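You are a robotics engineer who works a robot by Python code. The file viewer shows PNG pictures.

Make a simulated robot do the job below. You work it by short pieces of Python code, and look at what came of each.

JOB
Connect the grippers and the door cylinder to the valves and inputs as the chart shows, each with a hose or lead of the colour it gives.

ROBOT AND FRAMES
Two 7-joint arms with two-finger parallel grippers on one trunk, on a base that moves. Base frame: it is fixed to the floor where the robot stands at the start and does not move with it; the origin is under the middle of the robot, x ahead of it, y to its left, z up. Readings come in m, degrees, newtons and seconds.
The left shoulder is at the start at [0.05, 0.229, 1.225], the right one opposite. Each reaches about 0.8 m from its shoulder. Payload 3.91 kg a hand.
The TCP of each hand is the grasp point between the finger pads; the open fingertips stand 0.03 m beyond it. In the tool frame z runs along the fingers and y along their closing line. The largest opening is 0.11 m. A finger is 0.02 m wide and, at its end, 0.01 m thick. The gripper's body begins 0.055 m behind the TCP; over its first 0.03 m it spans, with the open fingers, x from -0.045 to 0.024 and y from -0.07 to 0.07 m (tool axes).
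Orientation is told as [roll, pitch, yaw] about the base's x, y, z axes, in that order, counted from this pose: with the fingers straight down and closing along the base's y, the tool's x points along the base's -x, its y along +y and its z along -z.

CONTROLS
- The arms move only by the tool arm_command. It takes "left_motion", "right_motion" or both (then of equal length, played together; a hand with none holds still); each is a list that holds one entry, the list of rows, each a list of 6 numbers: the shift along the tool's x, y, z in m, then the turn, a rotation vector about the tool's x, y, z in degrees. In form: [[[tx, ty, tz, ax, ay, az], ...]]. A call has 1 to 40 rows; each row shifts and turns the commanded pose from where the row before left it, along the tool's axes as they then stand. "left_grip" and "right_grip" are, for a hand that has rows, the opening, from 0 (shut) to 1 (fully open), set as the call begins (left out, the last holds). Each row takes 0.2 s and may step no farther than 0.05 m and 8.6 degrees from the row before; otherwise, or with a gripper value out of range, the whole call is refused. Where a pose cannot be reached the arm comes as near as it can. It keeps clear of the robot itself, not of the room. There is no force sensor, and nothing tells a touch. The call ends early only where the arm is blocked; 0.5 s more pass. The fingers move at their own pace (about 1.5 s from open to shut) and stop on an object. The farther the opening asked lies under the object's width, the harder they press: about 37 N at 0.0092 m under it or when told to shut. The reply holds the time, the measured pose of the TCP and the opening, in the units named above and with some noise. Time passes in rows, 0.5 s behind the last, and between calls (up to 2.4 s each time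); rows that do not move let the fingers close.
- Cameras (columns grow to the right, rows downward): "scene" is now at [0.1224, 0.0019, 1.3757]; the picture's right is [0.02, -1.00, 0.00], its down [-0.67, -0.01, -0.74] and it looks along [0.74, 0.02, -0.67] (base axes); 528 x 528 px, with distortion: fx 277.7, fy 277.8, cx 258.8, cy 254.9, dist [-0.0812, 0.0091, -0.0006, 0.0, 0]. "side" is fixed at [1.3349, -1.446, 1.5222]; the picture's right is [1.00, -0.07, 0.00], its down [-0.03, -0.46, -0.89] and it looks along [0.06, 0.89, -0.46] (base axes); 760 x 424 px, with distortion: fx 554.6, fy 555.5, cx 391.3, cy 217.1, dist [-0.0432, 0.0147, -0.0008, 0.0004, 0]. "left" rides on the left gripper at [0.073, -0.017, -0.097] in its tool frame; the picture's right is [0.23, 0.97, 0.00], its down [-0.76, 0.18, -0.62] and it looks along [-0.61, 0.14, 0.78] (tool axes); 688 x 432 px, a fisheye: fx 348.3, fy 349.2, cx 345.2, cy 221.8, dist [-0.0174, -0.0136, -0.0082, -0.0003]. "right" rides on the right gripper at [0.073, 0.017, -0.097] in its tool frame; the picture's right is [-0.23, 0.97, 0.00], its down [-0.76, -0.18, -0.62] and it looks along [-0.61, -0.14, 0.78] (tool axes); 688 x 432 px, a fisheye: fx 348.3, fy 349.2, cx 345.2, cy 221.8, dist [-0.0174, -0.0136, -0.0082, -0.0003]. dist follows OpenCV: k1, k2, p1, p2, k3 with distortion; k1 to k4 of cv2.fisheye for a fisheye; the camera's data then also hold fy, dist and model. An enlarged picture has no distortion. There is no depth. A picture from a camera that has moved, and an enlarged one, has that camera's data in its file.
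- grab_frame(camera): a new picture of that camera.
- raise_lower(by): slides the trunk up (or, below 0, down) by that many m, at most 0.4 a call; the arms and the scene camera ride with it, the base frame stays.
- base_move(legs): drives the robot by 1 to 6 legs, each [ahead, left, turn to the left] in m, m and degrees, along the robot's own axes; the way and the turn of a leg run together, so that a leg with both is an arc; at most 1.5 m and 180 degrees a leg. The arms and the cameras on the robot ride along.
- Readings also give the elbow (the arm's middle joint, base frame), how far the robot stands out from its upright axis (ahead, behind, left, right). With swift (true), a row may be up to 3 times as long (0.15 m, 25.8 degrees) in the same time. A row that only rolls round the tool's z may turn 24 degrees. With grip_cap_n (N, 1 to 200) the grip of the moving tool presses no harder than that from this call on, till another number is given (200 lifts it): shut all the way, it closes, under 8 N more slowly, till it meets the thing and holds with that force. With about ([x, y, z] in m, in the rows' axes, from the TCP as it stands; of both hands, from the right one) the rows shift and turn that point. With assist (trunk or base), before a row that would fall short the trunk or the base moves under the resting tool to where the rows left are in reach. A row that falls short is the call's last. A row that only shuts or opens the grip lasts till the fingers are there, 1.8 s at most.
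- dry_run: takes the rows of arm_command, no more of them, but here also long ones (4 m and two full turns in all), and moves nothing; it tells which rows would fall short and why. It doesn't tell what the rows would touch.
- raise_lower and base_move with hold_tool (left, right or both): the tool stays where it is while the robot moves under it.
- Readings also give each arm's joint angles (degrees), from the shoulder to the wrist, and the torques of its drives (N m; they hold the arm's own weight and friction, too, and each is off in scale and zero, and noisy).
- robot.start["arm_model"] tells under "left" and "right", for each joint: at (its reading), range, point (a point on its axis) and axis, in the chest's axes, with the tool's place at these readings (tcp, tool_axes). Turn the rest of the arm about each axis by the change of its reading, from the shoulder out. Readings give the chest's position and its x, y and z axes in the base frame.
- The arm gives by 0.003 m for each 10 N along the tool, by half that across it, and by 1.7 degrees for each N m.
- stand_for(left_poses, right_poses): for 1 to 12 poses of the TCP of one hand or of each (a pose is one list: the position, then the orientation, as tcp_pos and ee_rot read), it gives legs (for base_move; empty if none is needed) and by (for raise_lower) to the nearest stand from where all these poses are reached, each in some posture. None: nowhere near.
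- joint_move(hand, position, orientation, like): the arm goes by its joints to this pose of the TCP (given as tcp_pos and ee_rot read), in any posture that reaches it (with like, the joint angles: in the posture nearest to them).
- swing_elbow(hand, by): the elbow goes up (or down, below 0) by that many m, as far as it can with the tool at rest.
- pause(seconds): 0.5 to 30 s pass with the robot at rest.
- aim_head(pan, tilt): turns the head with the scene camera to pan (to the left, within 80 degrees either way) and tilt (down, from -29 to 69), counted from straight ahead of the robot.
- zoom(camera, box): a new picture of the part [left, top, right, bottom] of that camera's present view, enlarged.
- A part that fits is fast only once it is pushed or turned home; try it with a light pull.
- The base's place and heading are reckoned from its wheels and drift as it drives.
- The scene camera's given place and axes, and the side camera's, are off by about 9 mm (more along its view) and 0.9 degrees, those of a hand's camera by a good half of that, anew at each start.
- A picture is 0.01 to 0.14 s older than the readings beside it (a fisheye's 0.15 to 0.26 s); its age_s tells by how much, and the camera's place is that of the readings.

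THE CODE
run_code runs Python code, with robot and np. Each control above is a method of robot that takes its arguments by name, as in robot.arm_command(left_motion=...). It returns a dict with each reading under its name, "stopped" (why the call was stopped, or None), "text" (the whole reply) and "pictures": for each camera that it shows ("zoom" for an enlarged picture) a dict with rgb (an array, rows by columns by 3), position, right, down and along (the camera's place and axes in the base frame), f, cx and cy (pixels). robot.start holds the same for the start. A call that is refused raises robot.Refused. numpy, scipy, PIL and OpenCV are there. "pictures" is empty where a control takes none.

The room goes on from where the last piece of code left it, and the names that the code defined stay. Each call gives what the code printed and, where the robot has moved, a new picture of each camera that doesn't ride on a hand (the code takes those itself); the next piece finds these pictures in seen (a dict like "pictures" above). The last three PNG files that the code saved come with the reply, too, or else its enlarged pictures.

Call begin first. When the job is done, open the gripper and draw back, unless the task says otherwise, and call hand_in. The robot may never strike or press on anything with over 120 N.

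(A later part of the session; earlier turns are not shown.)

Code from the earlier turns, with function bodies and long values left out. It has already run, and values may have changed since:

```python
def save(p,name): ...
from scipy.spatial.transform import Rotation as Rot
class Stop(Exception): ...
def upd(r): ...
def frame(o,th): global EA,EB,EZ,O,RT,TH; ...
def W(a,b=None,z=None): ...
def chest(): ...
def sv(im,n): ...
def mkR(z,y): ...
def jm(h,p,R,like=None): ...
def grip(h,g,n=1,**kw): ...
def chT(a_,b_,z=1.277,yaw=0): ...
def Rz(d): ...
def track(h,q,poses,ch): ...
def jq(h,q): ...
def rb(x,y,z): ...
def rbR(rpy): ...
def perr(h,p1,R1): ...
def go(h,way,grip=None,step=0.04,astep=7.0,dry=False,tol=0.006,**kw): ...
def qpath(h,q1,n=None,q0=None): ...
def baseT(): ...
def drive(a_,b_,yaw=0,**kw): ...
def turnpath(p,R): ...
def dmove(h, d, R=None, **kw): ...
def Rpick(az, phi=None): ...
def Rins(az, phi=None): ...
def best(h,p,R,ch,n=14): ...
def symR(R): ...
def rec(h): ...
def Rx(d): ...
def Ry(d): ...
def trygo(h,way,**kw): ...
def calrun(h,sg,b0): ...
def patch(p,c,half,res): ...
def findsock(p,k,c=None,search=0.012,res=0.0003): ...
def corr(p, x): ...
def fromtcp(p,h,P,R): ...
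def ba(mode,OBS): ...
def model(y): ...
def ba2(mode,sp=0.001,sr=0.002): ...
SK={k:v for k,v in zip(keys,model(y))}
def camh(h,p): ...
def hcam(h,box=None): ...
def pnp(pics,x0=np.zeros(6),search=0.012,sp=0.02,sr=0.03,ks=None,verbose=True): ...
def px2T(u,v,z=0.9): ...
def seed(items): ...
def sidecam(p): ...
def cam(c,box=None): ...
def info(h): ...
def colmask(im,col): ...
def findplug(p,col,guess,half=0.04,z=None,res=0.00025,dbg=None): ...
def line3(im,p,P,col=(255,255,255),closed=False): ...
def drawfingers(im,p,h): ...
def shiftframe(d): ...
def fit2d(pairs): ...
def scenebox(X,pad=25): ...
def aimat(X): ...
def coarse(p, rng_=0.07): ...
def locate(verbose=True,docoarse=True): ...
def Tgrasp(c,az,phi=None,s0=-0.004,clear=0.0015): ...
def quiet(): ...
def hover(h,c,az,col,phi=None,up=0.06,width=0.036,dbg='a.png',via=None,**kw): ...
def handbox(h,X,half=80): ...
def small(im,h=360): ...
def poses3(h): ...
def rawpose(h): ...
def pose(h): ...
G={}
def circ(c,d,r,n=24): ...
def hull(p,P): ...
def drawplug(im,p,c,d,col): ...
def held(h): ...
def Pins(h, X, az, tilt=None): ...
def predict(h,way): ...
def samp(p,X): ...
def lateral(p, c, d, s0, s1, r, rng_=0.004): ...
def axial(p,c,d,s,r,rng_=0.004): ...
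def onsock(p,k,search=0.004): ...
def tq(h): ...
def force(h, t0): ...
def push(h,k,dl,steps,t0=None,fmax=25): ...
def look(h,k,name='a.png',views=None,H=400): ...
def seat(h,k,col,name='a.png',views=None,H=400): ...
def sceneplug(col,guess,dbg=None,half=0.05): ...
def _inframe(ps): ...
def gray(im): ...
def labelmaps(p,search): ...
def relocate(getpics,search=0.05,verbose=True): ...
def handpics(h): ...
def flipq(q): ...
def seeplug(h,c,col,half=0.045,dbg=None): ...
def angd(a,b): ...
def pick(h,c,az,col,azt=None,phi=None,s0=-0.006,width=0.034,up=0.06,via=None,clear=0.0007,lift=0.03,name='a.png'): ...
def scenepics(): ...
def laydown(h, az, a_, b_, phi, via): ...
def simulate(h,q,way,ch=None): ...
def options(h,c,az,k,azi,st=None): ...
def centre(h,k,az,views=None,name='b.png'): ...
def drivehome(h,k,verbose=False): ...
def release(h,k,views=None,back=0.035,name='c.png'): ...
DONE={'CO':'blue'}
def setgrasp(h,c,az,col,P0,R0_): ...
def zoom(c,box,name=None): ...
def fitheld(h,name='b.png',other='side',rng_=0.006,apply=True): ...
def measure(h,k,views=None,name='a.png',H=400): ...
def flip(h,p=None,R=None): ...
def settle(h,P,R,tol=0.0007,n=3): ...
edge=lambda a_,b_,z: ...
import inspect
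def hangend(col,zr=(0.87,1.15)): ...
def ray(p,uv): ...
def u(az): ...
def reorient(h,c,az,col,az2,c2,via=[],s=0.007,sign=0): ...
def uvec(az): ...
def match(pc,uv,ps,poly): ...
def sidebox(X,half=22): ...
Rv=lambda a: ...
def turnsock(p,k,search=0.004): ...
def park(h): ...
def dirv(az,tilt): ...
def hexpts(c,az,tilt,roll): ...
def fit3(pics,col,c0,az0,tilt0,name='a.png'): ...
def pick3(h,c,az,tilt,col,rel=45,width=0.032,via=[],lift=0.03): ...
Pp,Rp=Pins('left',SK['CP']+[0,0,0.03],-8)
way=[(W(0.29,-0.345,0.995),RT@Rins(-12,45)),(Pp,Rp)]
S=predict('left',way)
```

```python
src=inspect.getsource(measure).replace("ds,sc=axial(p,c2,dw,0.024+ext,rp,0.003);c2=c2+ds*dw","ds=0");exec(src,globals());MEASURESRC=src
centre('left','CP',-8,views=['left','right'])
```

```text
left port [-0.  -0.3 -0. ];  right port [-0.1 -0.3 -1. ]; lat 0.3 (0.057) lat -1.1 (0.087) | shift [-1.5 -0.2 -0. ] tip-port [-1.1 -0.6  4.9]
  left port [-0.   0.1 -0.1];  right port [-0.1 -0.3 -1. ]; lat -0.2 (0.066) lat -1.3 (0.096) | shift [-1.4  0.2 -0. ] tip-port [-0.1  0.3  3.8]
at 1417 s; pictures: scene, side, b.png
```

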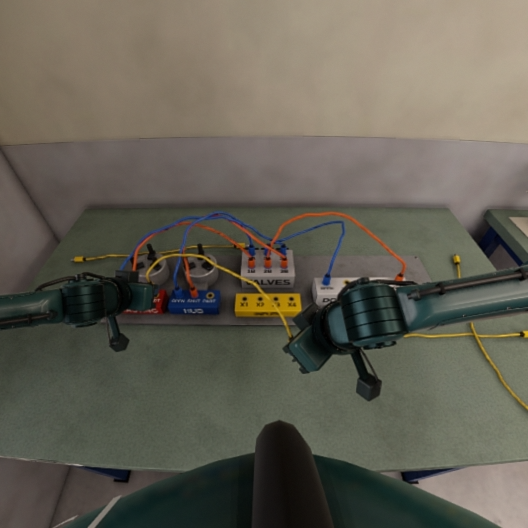

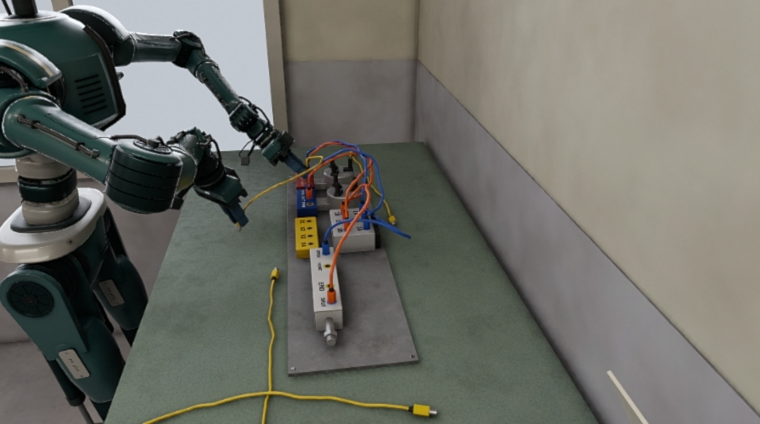

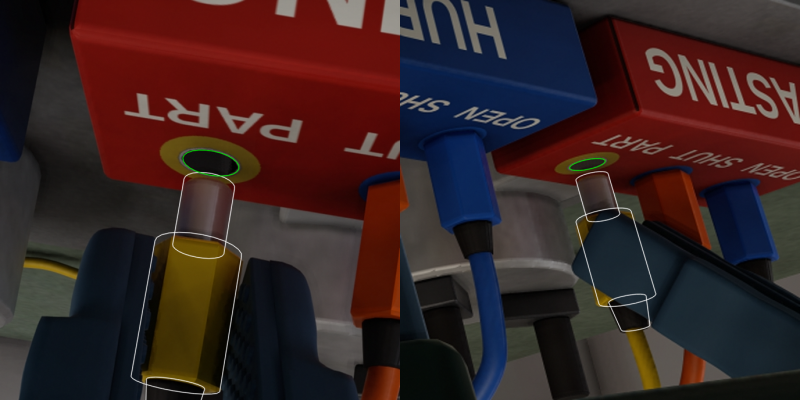

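```python
drivehome('left','CP');look('left','CP','c.png',views=['left','right']);
```

```text
push 2.3/-0 1.1/2 -1.2/-1 -2.6/-2 -4.2/-4 -6.1/-4 -6.9/-5 -7.6/-8 -8.0/-10 -8.3/-10 -11.7/-10 -12.0/-13 -12.2/-12 -12.6/-20
  pull -13.3/-13 -12.9/-9 -13.4/-5 -13.3/-3 -12.9/-1 -12.6/1 -12.2/4
at 1430 s; pictures: scene, side, c.png
```

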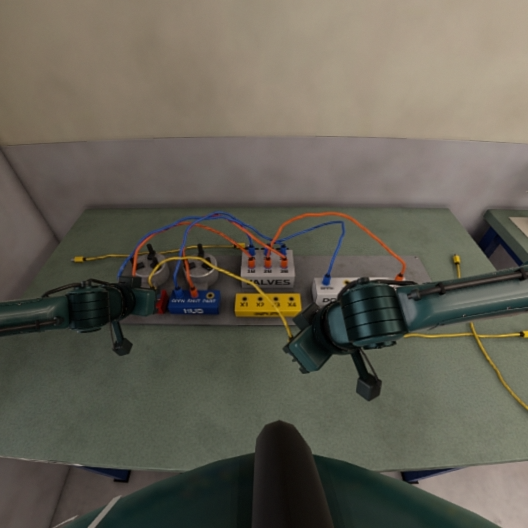

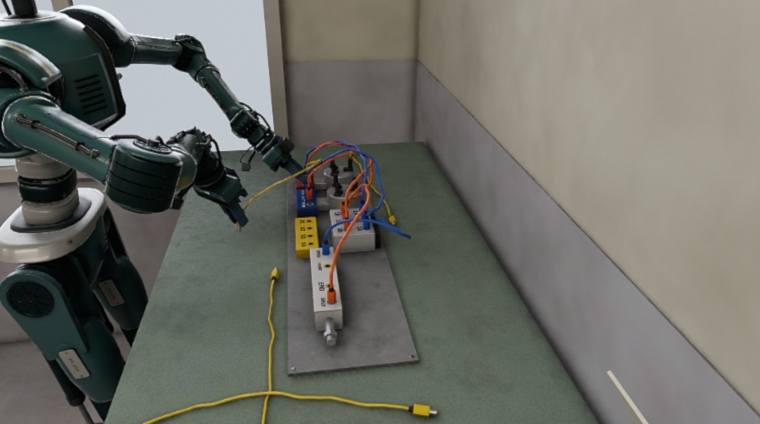

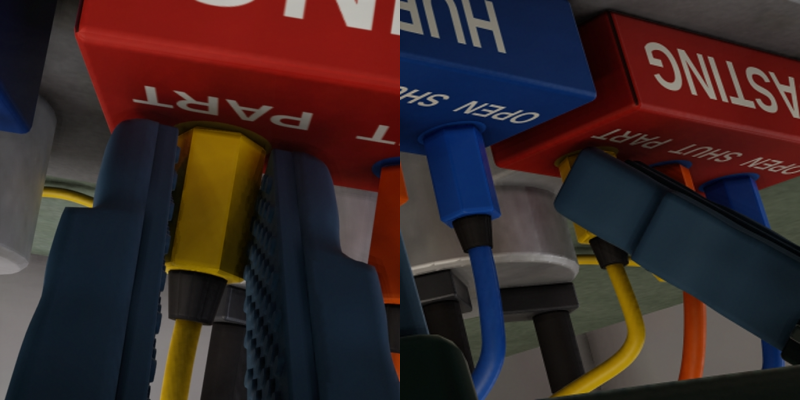

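```python
def release(h,k,views=None,back=0.035,name='c.png'):
    col=G[h]['col'];grip(h,0.0215/0.11);p,R=pose(h);hd=R[:,2].copy();hd[2]=0;hd/=np.linalg.norm(hd)
    go(h,[(p-back*hd+[0,0,0.005],R)],step=0.01);del G[h];upd(robot.pause(seconds=0.5));seat(h,k,col,name,views,H=360)
    go(h,[(p-0.07*hd+[0,0,0.03],R),(p-0.085*hd+[0,0,0.09],R)],step=0.025);DONE[k]=col
release('left','CP',views=['left','right'])
trygo('left',[(W(0.22,-0.25,1.08),RT@Rins(-40,25))]);park('left')
Pp,Rp=Pins('right',SK['X1']+[0,0,0.035],5)
way=[(W(0.26,-0.64,1.02),RT@Rins(35,45)),(W(0.33,-0.60,1.02),RT@Rins(20,48)),(Pp,Rp)]
S=predict('right',way);print(S[::3].round(2))
trygo('right',way,step=0.01,astep=3);upd(robot.pause(seconds=1));info('right')
save(cam('side',[240,120,440,290]),'a.png');fitheld('right',apply=False,rng_=0.003)
```

```text
[[  78.01   39.39 -103.87  128.25   41.15  -61.19   60.11    0.      0.14   -1.02    1.22]
 [  73.85   33.95  -98.15  121.84   25.3   -63.87   73.57    0.      0.15   -0.99    1.2 ]
 [  70.16   19.68  -95.95  106.46   20.2   -73.85   84.05    0.      0.17   -0.92    1.17]]
right T [ 0.33  -0.558  0.969] z [ 0.74  0.07 -0.67] w 0.0147 q [65, 10, -97, 96, 16, -81, 92] elb [ 0.171 -0.867  1.142]
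held: c [-1.9  0.5 27.5] was [-2.3  0.  28. ] phi 48.9 was 48.3 side tilt -0.4
at 1443 s; pictures: scene, side, c.png, a.png, b.png
```

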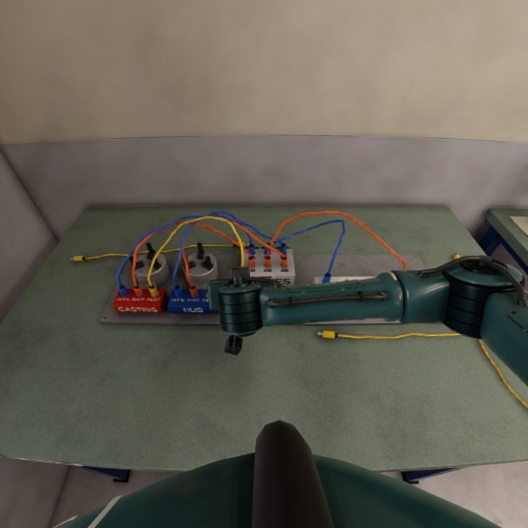

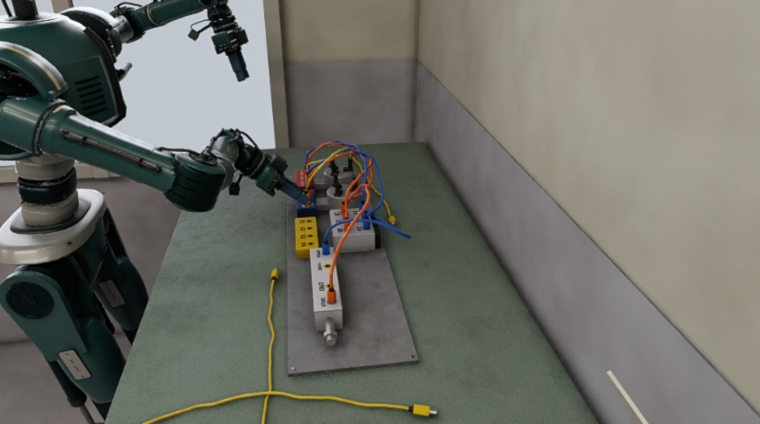

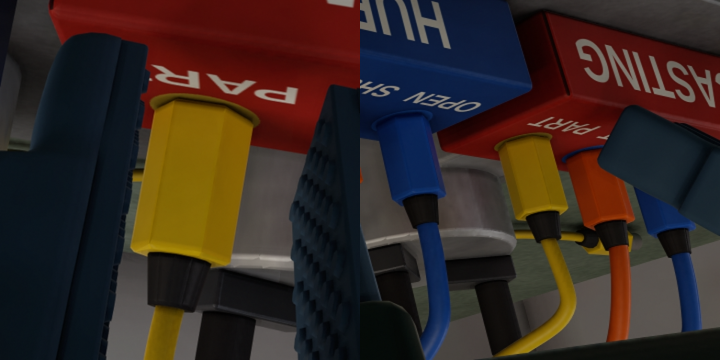

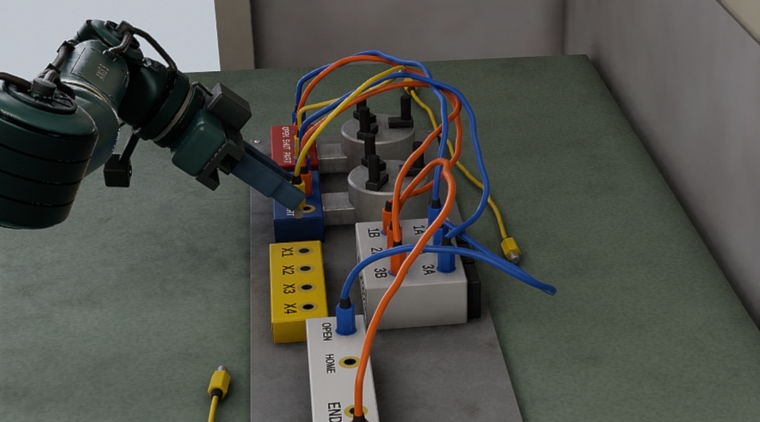

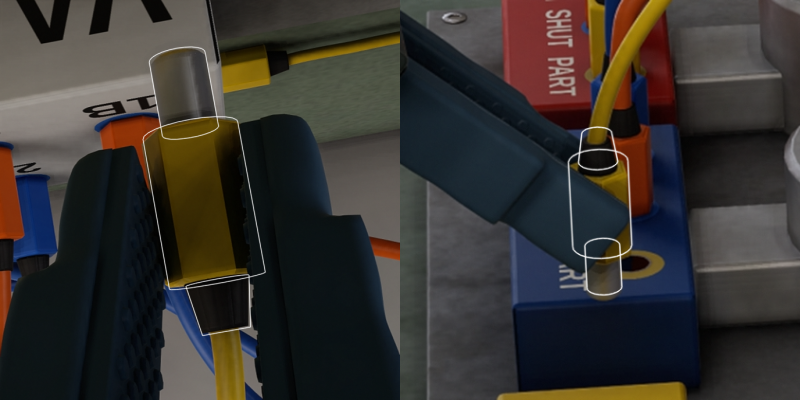

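```python
centre('right','X1',5)
```

```text
right port [-0.4 -1.  -1.1];  side port None; lat 0.7 (0.123) lat 1.7 (0.057) | shift [ 1.7 -0.7 -0. ] tip-port [ 2.1 -1.3  3.7]
  right port None;  side port [-0.1  0.2  0.4]; lat -0.3 (0.110) lat -0.9 (0.043) | shift [-0.9  0.3  0. ] tip-port [-3.   1.3  3.1]
  right port [-0.2 -1.  -0.5];  side port [-0.1  0.1  0.1]; lat 0.7 (0.105) lat -0.8 (0.057) | shift [-0.8 -0.7  0. ] tip-port [ 0.5 -1.   5.2]
  right port [-0.2 -0.6 -0.6];  side port [-0.1  0.2  0.3]; lat 0.4 (0.101) lat -0.6 (0.051) | shift [-0.6 -0.4  0. ] tip-port [ 0.6 -0.   4.2]
at 1448 s; pictures: scene, side, b.png
```

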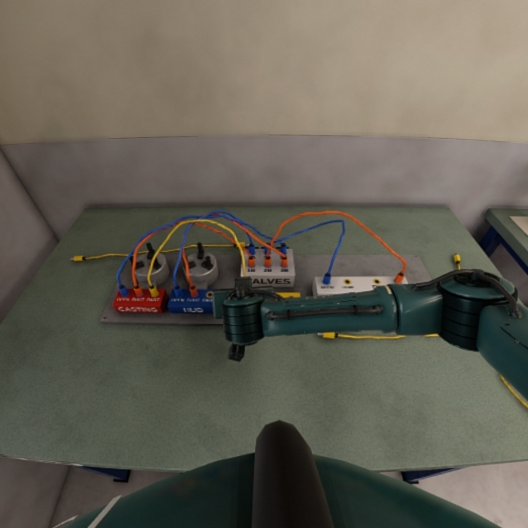

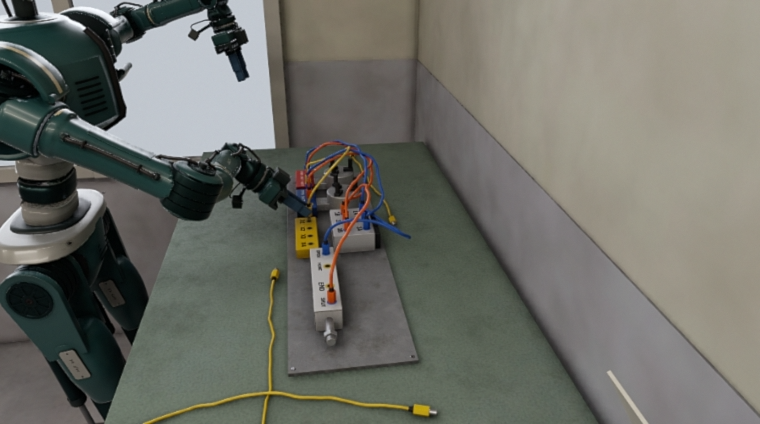

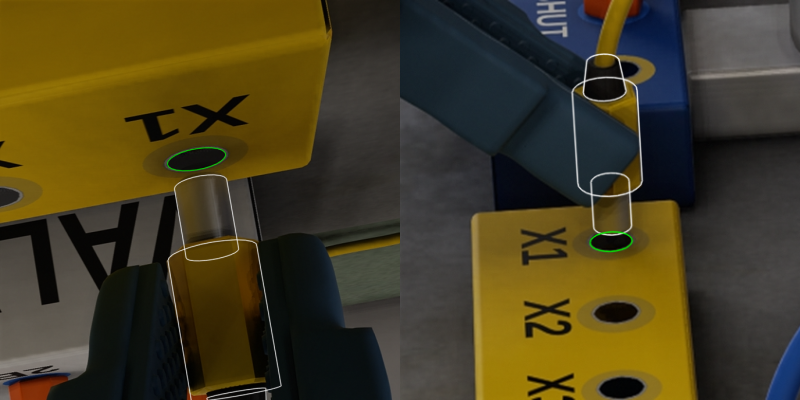

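```python
drivehome('right','X1');release('right','X1');info('right');park('right')
```

```text
push 2.5/-0 0.2/-0 -0.8/-3 -1.9/-5 -3.1/-6 -4.8/-6 -5.3/-10 -5.6/-12 -9.2/-12 -10.1/-11 -10.9/-17 -11.1/-18
  pull -11.0/-16 -11.4/-10 -11.3/-4 -11.6/-2 -11.7/2 -11.9/2 -12.4/5
right T [ 0.25  -0.569  1.01 ] z [ 0.74  0.07 -0.67] w 0.0217 q [65, 11, -96, 115, 15, -98, 95] elb [ 0.168 -0.877  1.142]
at 1467 s; pictures: scene, side, c.png
```

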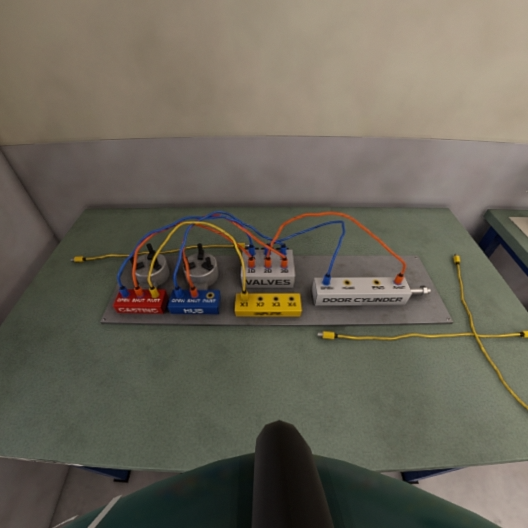

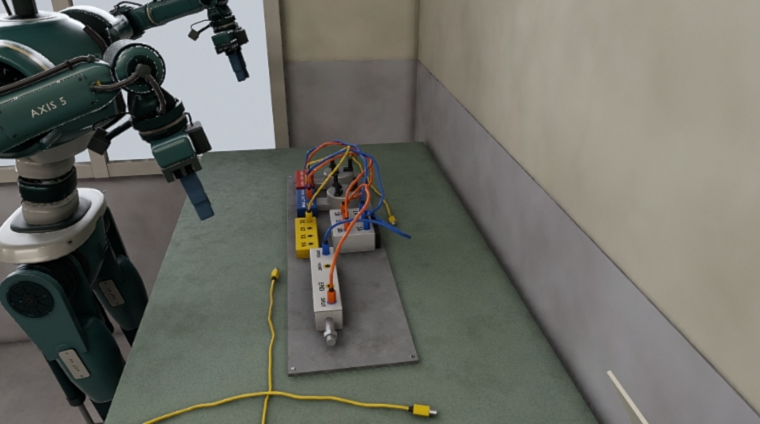

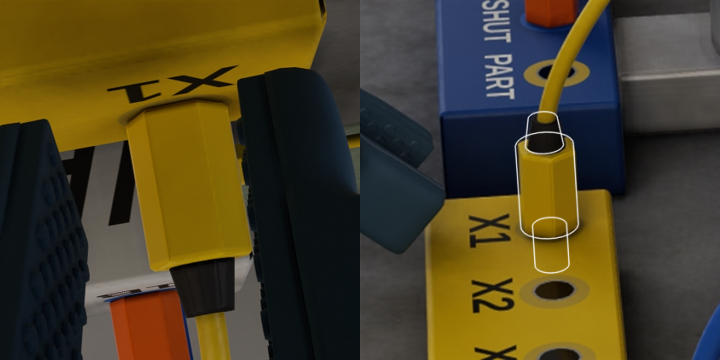

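```python
drive(-0.22,-0.6,0);drive(-0.22,-0.86,0);aimat([0.35,-0.75,0.88]);upd(robot.pause(seconds=0.5));relocate(scenepics)
trygo('right',[(rb(0.36,-0.45,1.25),chest()[1]@Rins(10,15))])
upd(robot.aim_head(pan=-30,tilt=45));upd(robot.pause(seconds=0.5))
c,az,sc=sceneplug('yellow',(0.07,-1.17),dbg='a.png');print(c,az,sc);options('right',c,az,'DE',20)
```

```text
base [-0.217 -0.607 -0.026]
base [-0.222 -0.857 -0.026]
coarse [ 6.307 -0.    -0.005  0.   ]
fine 17 labels [-0.    -0.     0.018] median err 5e-05 base [-0.221 -0.853 -0.044]
[ 0.065 -1.145  0.867] -122.0 1.0935360193252563
right 1 err 0.0 margin 4 pick [72, 37, -117, 103, -102, 101, -163] ins [67, 21, -94, 84, -152, 49, -113] elbow b -1.28 -1.18
right -1 err 0.0 margin 6 pick [74, 36, -119, 103, 79, -100, 17] ins [68, 21, -96, 84, 28, -49, 68] elbow b -1.28 -1.18
at 1476 s; pictures: scene, side, a.png
```

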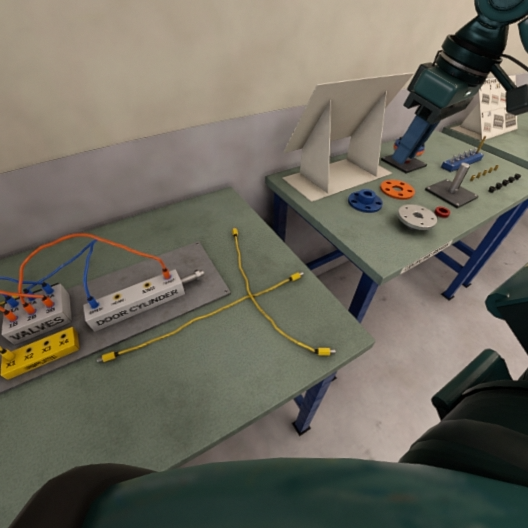

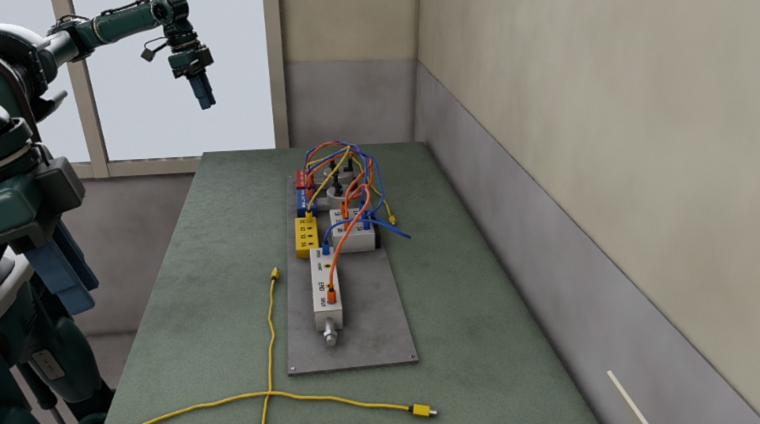

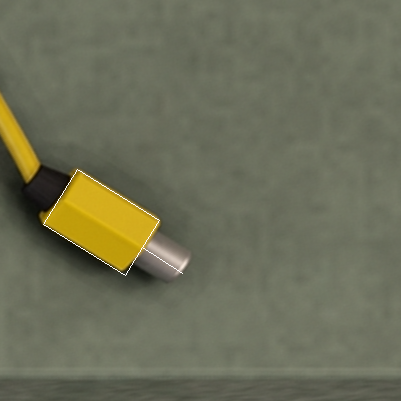

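```python
P,R=Tgrasp(c,az,48,s0=-0.006);via=[(W(P+[0.02,0,0.12]),RT@Rpick(az,80))]
S=predict('right',via+[(W(P+[0,0,0.045]),RT@R),(W(P),RT@R)]);print(S[::3].round(2))
if S[:,7].max()<0.002: pick('right',c,az,'yellow',phi=48,up=0.045,via=via,width=0.030)
way=[(W(0.11,-1.14,1.0),RT@Rpick(-135,80)),(W(0.22,-1.14,1.16),RT@Rins(25,15)),(W(0.33,-1.14,1.29),RT@Rins(20,40)),(W(0.34,-1.13,1.39),RT@Rins(30,45))]
S=predict('right',way);print(S[::3].round(2))
```

```text
[[  77.13   91.34  -50.74  114.31   98.65 -101.77    9.8     0.     -0.16   -1.39    1.29]
 [  71.08   88.68  -56.94  124.55   94.68  -97.3     6.82    0.     -0.14   -1.39    1.28]
 [  64.72   79.65  -63.85  130.44   85.55  -96.71    5.93    0.     -0.1    -1.39    1.25]
 [  58.82   65.87  -72.62  130.38   74.1   -99.3     4.77    0.     -0.04   -1.36    1.21]
 [  61.37   50.16  -89.68  117.82   70.67 -113.     12.91    0.      0.02   -1.31    1.17]
 [  62.17   41.84 -103.1   105.64   69.52 -107.75   14.21    0.      0.04   -1.28    1.16]]
plug [ 0.065 -1.144] -121.0 1.11
off mm [-0.  -0.4 -0.5] width 0.0148
right T [ 0.074 -1.126  0.919] z [-0.34 -0.58 -0.74] w 0.0148 q [74, 41, -113, 110, 77, -104, 17] elb [ 0.064 -1.271  1.202]
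[[  76.36   45.98 -110.7   113.8    77.39 -101.12   17.01    0.      0.05   -1.29    1.21]
 [  81.82   61.46 -103.07  122.62   79.19  -91.23   15.38    0.     -0.01   -1.35    1.25]
 [  87.85   68.65  -95.65  123.31   85.04  -87.06   15.69    0.     -0.04   -1.36    1.27]
 [  93.93   69.41  -89.18  118.95   89.99  -86.1    18.94    0.     -0.04   -1.37    1.28]
 [  98.74   67.58  -84.11  112.41   91.39  -83.8    21.36    0.     -0.04   -1.36    1.3 ]
 [ 101.97   63.99  -80.31  104.23   89.41  -78.68   19.98    0.     -0.02   -1.35    1.31]
 [ 105.33   59.42  -76.75   95.     89.92  -75.6    15.42    0.     -0.     -1.34    1.33]
 [ 110.55   53.72  -72.59   83.65   96.57  -79.86    4.24    0.      0.01   -1.32    1.35]]
at 1485 s; pictures: scene, side, a.png
```

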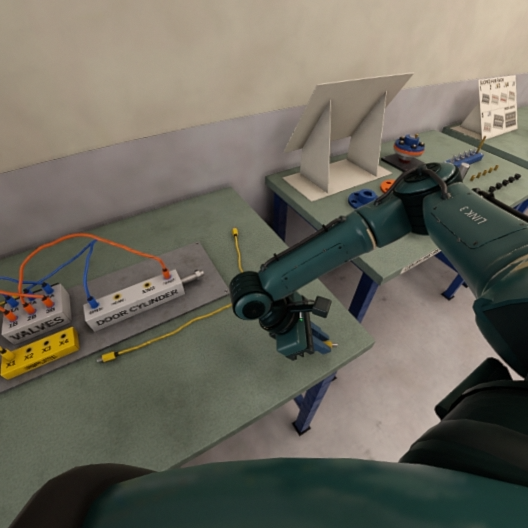

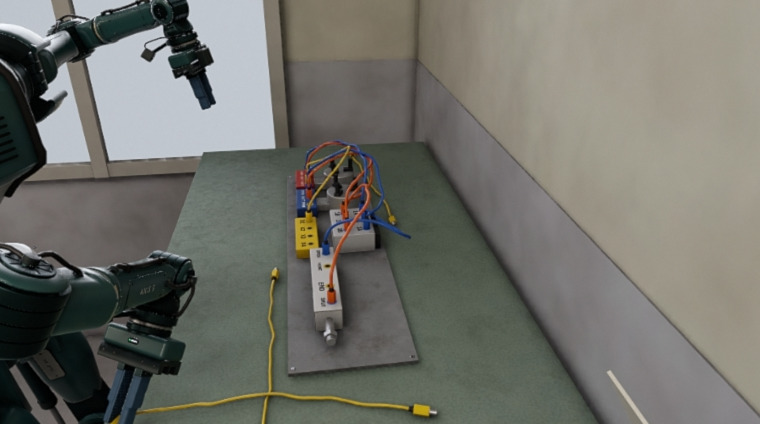

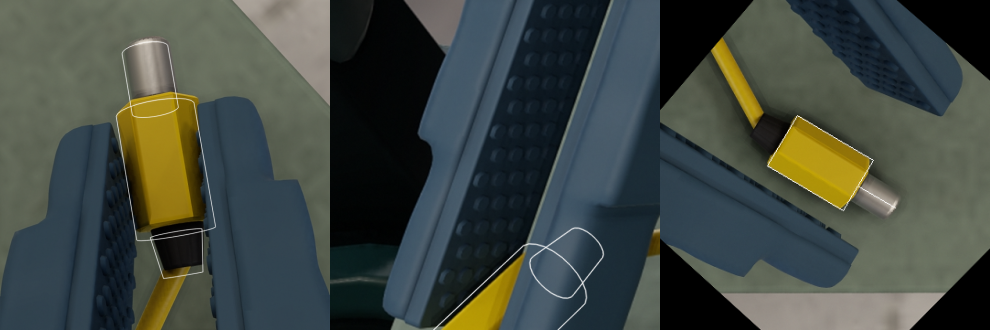

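```python
way=[(W(0.11,-1.14,1.0),RT@Rpick(-135,80)),(W(0.22,-1.14,1.16),RT@Rins(25,10)),(W(0.34,-1.14,1.29),RT@Rins(20,20)),(W(0.36,-1.13,1.41),RT@Rins(30,30))]
trygo('right',way,step=0.02,astep=4);upd(robot.pause(seconds=2));info('right')
```

```text
right T [ 0.362 -1.133  1.41 ] z [ 0.43  0.25 -0.87] w 0.0148 q [117, 39, -76, 60, 97, -97, -4] elb [ 0.048 -1.262  1.395]
at 1494 s; pictures: scene, side
```

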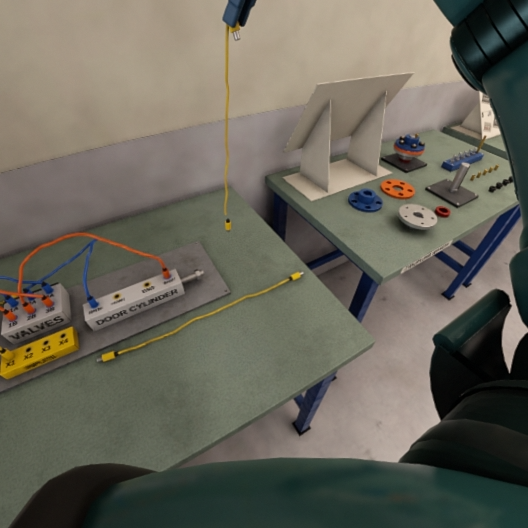

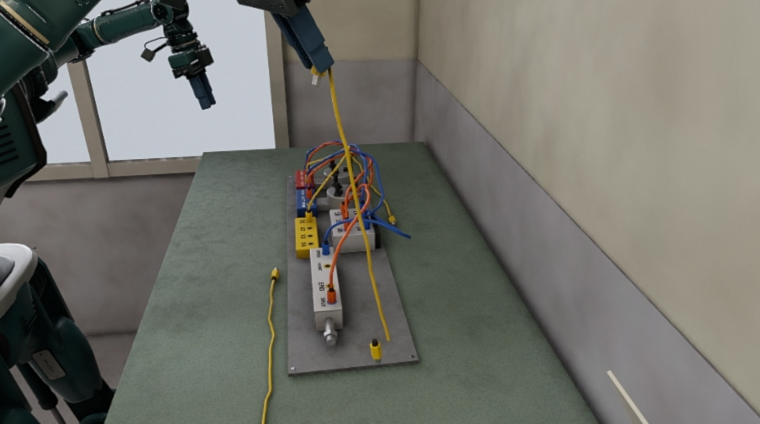

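```python
way=[(W(0.16,-1.12,1.41),RT@Rins(55,35)),(rb(0.31,-0.06,1.40),RT@Rins(85,35))]
S=predict('right',way);print(S[::3].round(2));trygo('right',way,step=0.012,astep=3)
upd(robot.aim_head(pan=0,tilt=45));trygo('left',[(rb(0.33,0.42,1.22),chest()[1]@Rins(-10,15))])
drive(-0.22,-0.70,0);drive(-0.16,-0.70,0);upd(robot.pause(seconds=1));relocate(scenepics)
way=[(W(0.15,-0.57,1.375),RT@Rins(90,35))]
S=predict('right',way);print(S[-1].round(2));trygo('right',way,step=0.008,astep=3);upd(robot.pause(seconds=6));info('right');quiet()
```

```text
[[116.79  43.73 -74.84  68.09  99.53 -97.53  -2.71   0.     0.04  -1.28   1.39]
 [116.27  55.79 -69.37  87.77 109.11 -99.1   -1.72   0.    -0.    -1.33   1.36]
 [116.58  65.58 -63.78 101.92 120.79 -99.97  -2.8    0.    -0.05  -1.36   1.35]
 [116.23  58.71 -62.77 107.7  125.77 -94.88  -0.35   0.    -0.02  -1.34   1.36]
 [116.13  48.81 -62.4  110.43 128.34 -89.32   0.92   0.     0.02  -1.3    1.38]]
base [-0.216 -0.697  0.256]
base [-0.167 -0.7    0.056]
coarse [6.345 0.002 0.002 0.   ]
fine 16 labels [ 0.    -0.    -0.078] median err 0.00012 base [-0.169 -0.702  0.134]
[117.85   8.87 -71.66  93.62 117.88 -73.56   4.49   0.     0.15  -0.96   1.43]
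right T [ 0.152 -0.569  1.378] z [-0.    0.57 -0.82] w 0.0148 q [117, 8, -71, 93, 117, -74, 5] elb [ 0.159 -0.957  1.427]
at 1525 s; pictures: scene, side
```

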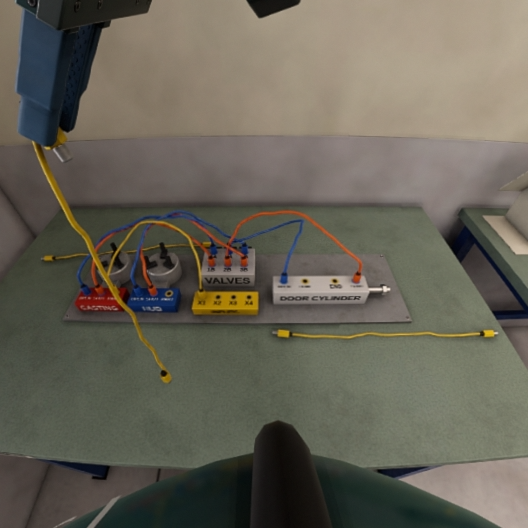

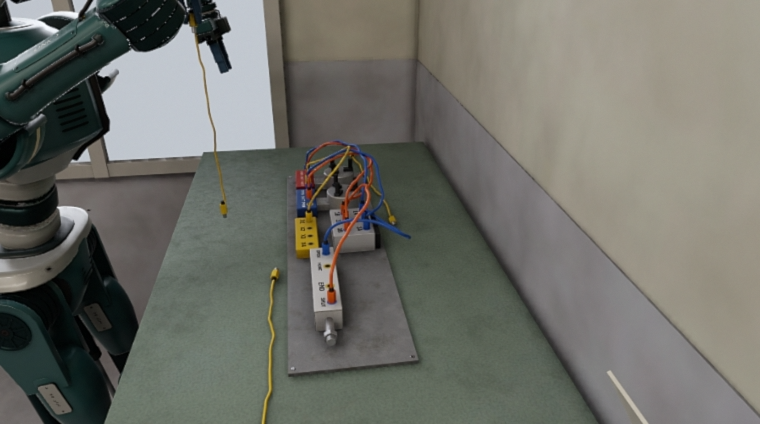

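```python
way=[(W(0.152,-0.575,1.345),RT@Rins(90,35)),(W(0.155,-0.66,1.25),RT@Rins(90,38)),(W(0.18,-0.82,1.09),RT@Rins(90,42)),(W(0.235,-0.96,0.97),RT@Rins(88,45))]
S=predict('right',way);print(S[::4].round(2))
trygo('right',way,step=0.015,astep=3);upd(robot.pause(seconds=0.5));info('right')
c,az,sc=sceneplug('yellow',(0.165,-0.52),dbg='a.png',half=0.06);print(c,az,sc);options('left',c,az,'X2',-10)
```

```text
[[115.9    9.63 -71.93  95.97 116.05 -72.75   5.13   0.     0.16  -0.96   1.42]
 [107.49  22.49 -75.69 113.39 109.97 -65.41   6.05   0.     0.16  -1.03   1.37]
 [ 96.53  39.88 -79.64 126.84 103.94 -59.54  -1.7    0.     0.13  -1.11   1.31]
 [ 83.66  58.24 -83.7  130.92 102.11 -54.03 -21.67   0.     0.06  -1.18   1.26]
 [ 72.19  70.36 -86.6  123.31 108.95 -49.64 -49.29   0.     0.    -1.22   1.24]
 [ 63.1   72.98 -87.22 106.4  121.95 -50.02 -76.87   0.    -0.02  -1.22   1.23]]
right T [ 0.231 -0.96   0.968] z [ 0.03  0.71 -0.71] w 0.0148 q [60, 73, -86, 102, 125, -51, -83] elb [-0.018 -1.221  1.223]
[ 0.137 -0.539  0.867] 170.0 1.0543855428695679
left 1 err 0.005 margin 2 pick [67, 28, -104, 82, -75, 95, -136] ins [91, 25, -135, 106, -162, 53, -65] elbow b -0.35 -0.29
left -1 err 0.0 margin 14 pick [69, 28, -106, 82, 106, -94, 44] ins [70, 37, -108, 107, 14, -59, 92] elbow b -0.35 -0.29
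at 1537 s; pictures: scene, side, a.png
```

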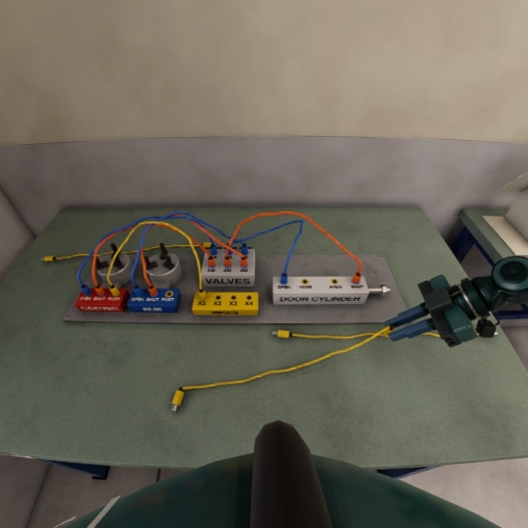

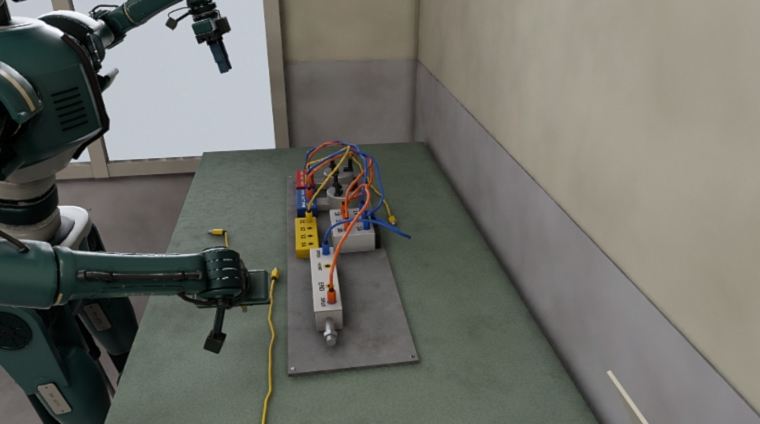

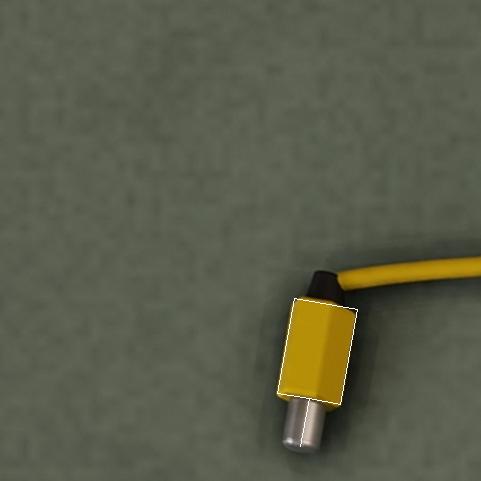

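```python
trygo('right',[(W(0.25,-1.005,0.95),RT@Rins(85,45))],step=0.008);upd(robot.pause(seconds=0.5));info('right')
c,az,sc=sceneplug('yellow',(0.16,-0.56),dbg='a.png',half=0.06);print(c,az,sc);options('left',c,az,'X2',-10)
```

```text
right T [ 0.251 -1.005  0.949] z [ 0.06  0.71 -0.7 ] w 0.0148 q [56, 72, -84, 91, 130, -54, -92] elb [-0.017 -1.219  1.216]
[ 0.143 -0.568  0.867] 117.0 1.1176867485046387
left 1 err 0.005 margin 2 pick [72, 8, -116, 85, -92, 104, -159] ins [91, 25, -135, 106, -162, 53, -65] elbow b -0.45 -0.29
left -1 err 0.0 margin 5 pick [73, 8, -118, 85, 90, -102, 21] ins [68, 37, -106, 107, 14, -59, 90] elbow b -0.45 -0.29
at 1540 s; pictures: scene, side, a.png
```

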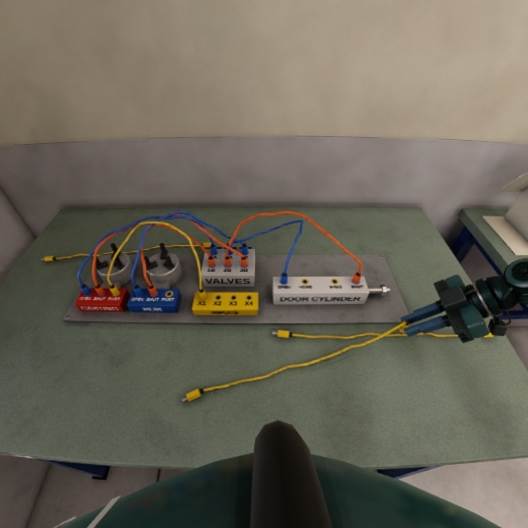

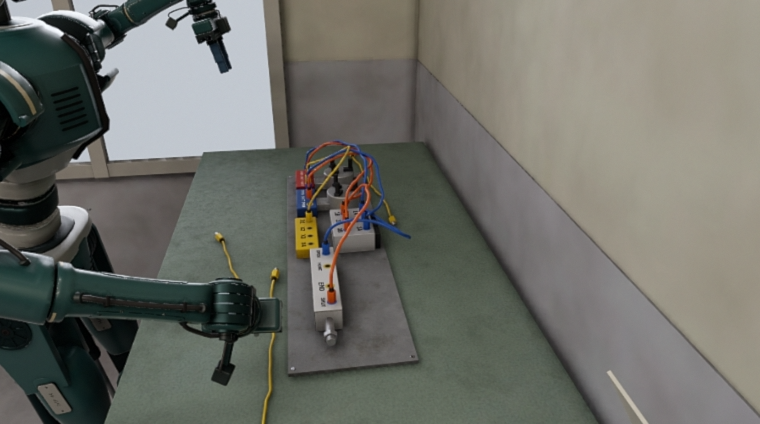

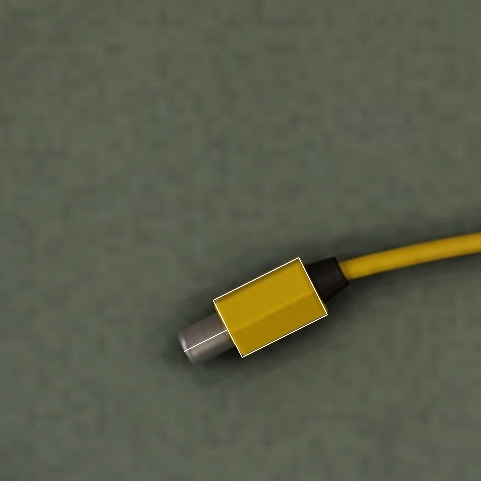

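```python
P,R=Tgrasp(c,az,48,s0=-0.006);via=[(W(P+[0.04,0.03,0.12]),RT@Rpick(az+10,80))]
S=predict('left',via+[(W(P+[0,0,0.045]),RT@R),(W(P),RT@R)]);print(S[::4].round(2))
if S[:,7].max()<0.002: pick('left',c,az,'yellow',phi=48,up=0.045,via=via,width=0.030,lift=0.02)
```

```text
[[  95.89   94.78  -72.25  124.5    98.95  -97.33   16.98    0.     -0.12   -0.16    1.28]
 [  89.13   79.42  -79.19  130.96   92.56  -94.21   23.32    0.     -0.04   -0.17    1.28]
 [  82.59   57.07  -86.91  126.94   85.14  -94.12   27.33    0.      0.07   -0.22    1.25]
 [  77.32   33.1   -95.68  112.6    82.48  -99.09   25.56    0.      0.15   -0.32    1.22]
 [  69.56   13.28 -107.39   91.79   83.69 -108.86   22.23    0.      0.17   -0.42    1.16]]
plug [ 0.145 -0.566] 117.0 1.11
off mm [ 0.8 -0.9  0.5] width 0.0148
left T [ 0.153 -0.583  0.91 ] z [-0.3   0.6  -0.74] w 0.0148 q [76, 11, -116, 91, 91, -101, 22] elb [ 0.18  -0.432  1.196]
at 1548 s; pictures: scene, side, a.png
```

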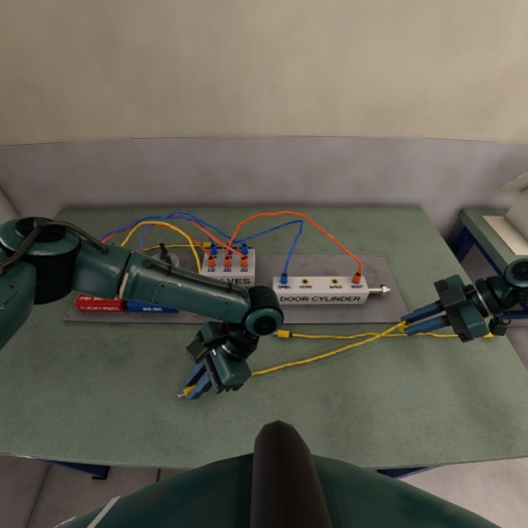

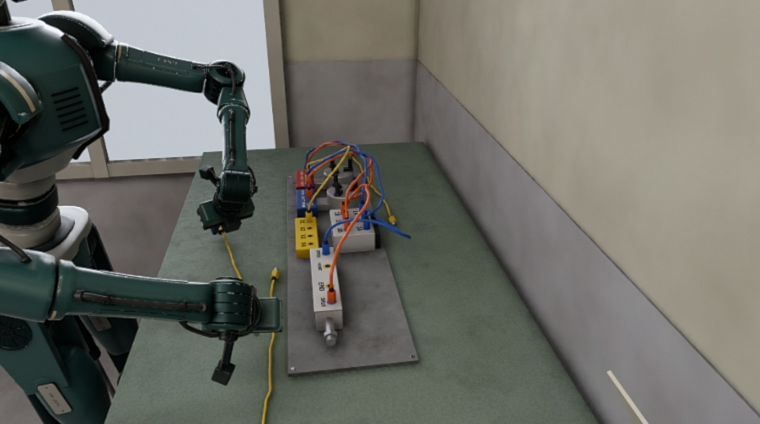

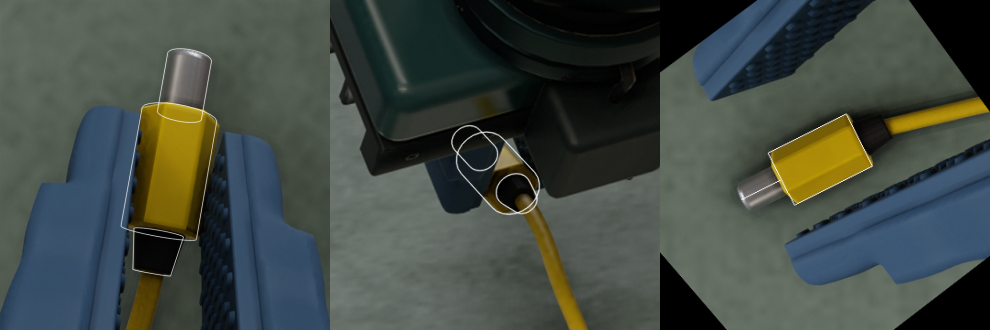

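```python
def rootpose(h,X,R): return (W(np.array(X)-R@(G[h]['c']-0.02*G[h]['d'])),RT@R)
def go2(wl,wr,step=0.015,astep=4,dry=False):
    rows={'left':[],'right':[]};cur={h:pose(h) for h in rows}
    for tl,tr in zip(wl,wr):
        tg={'left':tl,'right':tr};rv={h:Rot.from_matrix(tg[h][1]@cur[h][1].T).as_rotvec() for h in rows}
        n=max(int(np.ceil(max(np.linalg.norm(tg[h][0]-cur[h][0])/step,np.degrees(np.linalg.norm(rv[h]))/astep))) for h in rows);n=max(n,1)
        for h in rows:
            p,R=cur[h];pp,Rp=p,R
            for t in np.linspace(0,1,n+1)[1:]:
                p1=p+(tg[h][0]-p)*t;R1=Rot.from_rotvec(rv[h]*t).as_matrix()@R
                rows[h].append([float(x) for x in np.r_[Rp.T@(p1-pp),np.degrees(Rot.from_matrix(Rp.T@R1).as_rotvec())]]);pp,Rp=p1,R1
            cur[h]=tg[h]
    for i in range(0,len(rows['left']),40):
        a=dict(left_motion=[rows['left'][i:i+40]],right_motion=[rows['right'][i:i+40]])
        t=robot.dry_run(**a)['text']
        if 'short' in t: print(t);raise Stop('dry')
        if dry: return t
        r=upd(robot.arm_command(**a))
        if 'short' in r['text']: print([l for l in r['text'].split('\n') if 'short' in l]);raise Stop('short')
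wl=[rootpose('left',(0.19,-0.585,0.93),Rpick(108,62)),rootpose('left',(0.21,-0.60,0.95),Rins(-65,5)),rootpose('left',(0.25,-0.60,0.97),Rins(-35,40))]
wr=[rootpose('right',(0.25,-0.993,0.95),Rins(96,-18)),rootpose('right',(0.25,-0.96,0.96),Rins(90,5)),rootpose('right',(0.28,-0.90,0.98),Rins(45,40))]
for h,w in (('left',wl),('right',wr)): print(predict(h,w)[::4].round(1))
go2(wl[:1],wr[:1]);upd(robot.pause(seconds=0.5));a_=cam('scene');go2(wl[1:],wr[1:]);save(a_,'a.png')
```

```text
[[  80.5   14.6 -114.6   97.4   88.   -97.9   18.2    0.     0.2   -0.4    1.2]
 [  83.6   34.9 -107.4  115.    76.4  -76.6   16.     0.     0.1   -0.3    1.2]
 [  76.9   48.9 -103.8  125.3   53.5  -58.3   35.5    0.     0.1   -0.3    1.2]]
[[  63.9   72.3  -89.9   95.7  120.   -53.1  -82.3    0.    -0.    -1.2    1.2]
 [  76.5   65.9  -97.   107.3   82.2  -68.4  -49.7    0.     0.    -1.2    1.2]
 [  79.9   58.  -100.2  110.    71.4  -82.3  -38.3    0.     0.1   -1.2    1.2]
 [  74.4   65.9  -93.8  111.6   82.7  -61.5  -32.     0.     0.    -1.2    1.2]
 [  66.6   70.7  -91.9  118.8   68.9  -37.9    0.7    0.    -0.    -1.2    1.2]]
at 1557 s; pictures: scene, side, a.png
```

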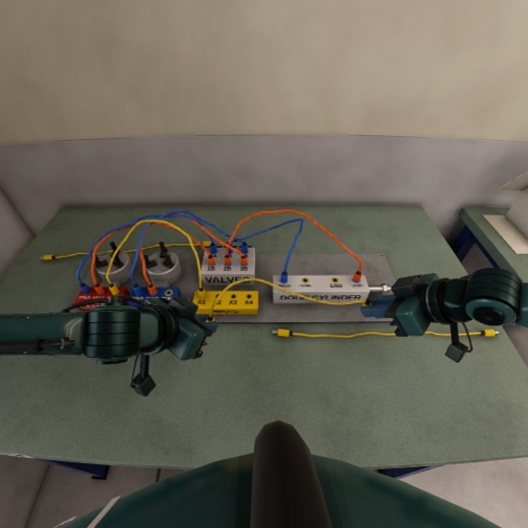

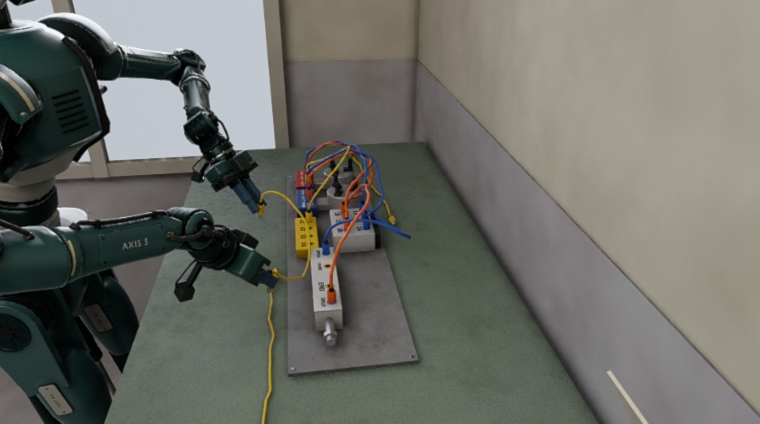

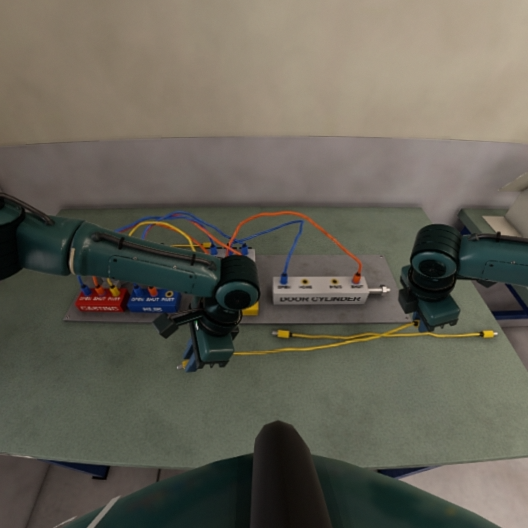

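```python
wl=[rootpose('left',(0.27,-0.595,1.0),Rins(-20,46)),Pins('left',SK['X2']+[0,0,0.035],-8)]
wr=[rootpose('right',(0.25,-0.93,1.04),Rins(50,42)),rootpose('right',(0.235,-0.92,1.03),Rins(50,42))]
for h,w in (('left',wl),('right',wr)): print(predict(h,w)[-1].round(1))
go2(wl,wr,step=0.012);fitheld('left',apply=False,rng_=0.003)
```

```text
[ 60.8  39.5 -90.8 113.4  13.4 -68.1  81.5   0.    0.1  -0.3   1.2]
[ 67.   84.2 -89.  130.3  75.8 -33.1  -2.9   0.   -0.1  -1.2   1.3]
held: c [-1.9  1.  30.6] was [-1.5  0.6 29.8] phi 55.3 was 48.1 side tilt -0.6
at 1561 s; pictures: scene, side, b.png
```

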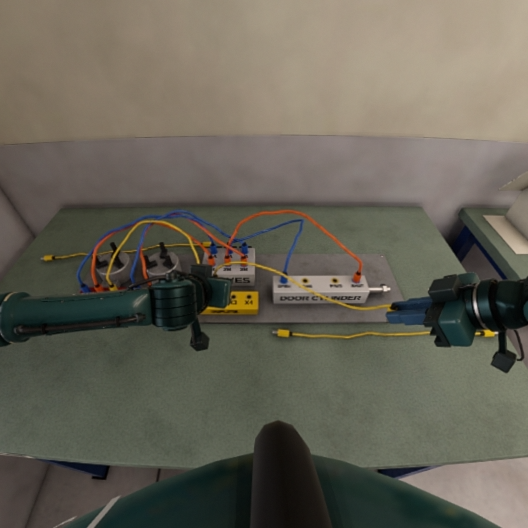

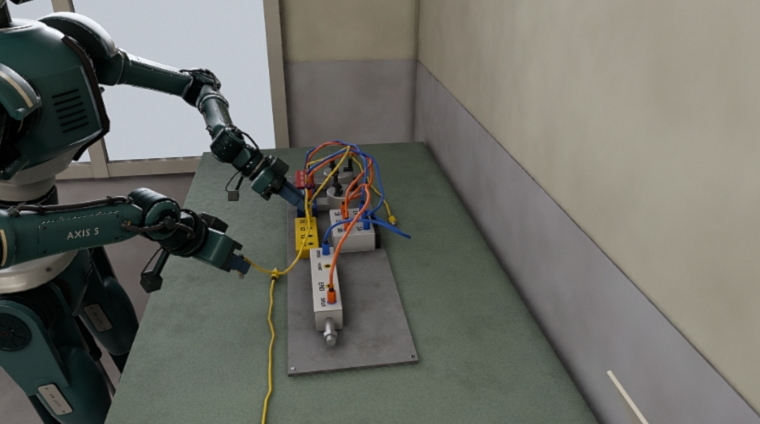

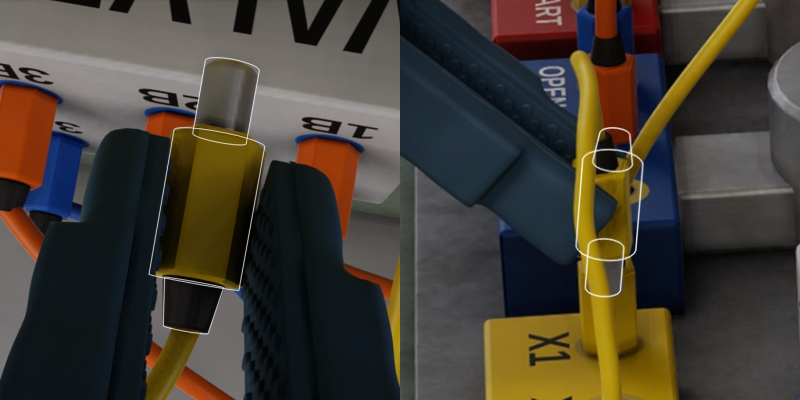

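```python
centre('left','X2',-8,views=['left','right'])
```

```text
left port [ 0.  -1.7  0.2];  right port [-0.2 -0.1 -0.6]; lat 1.4 (0.278) lat -0.5 (0.180) | shift [-1.2 -1.3 -0. ] tip-port [-2.  -1.3  3.4]
  left port [ 0.  -1.7  0.3];  right port [-0.3 -0.1 -0.6]; lat 1.4 (0.344) lat -0.8 (0.068) | shift [-1.6 -1.3 -0. ] tip-port [-0.7  0.4  4.9]
  left port [ 0.1 -1.1  0.4];  right port [-0.4 -0.  -0.6]; lat 0.8 (0.335) lat -0.7 (0.073) | shift [-1.1 -0.7 -0. ] tip-port [0.2 0.4 3.8]
at 1565 s; pictures: scene, side, b.png
```

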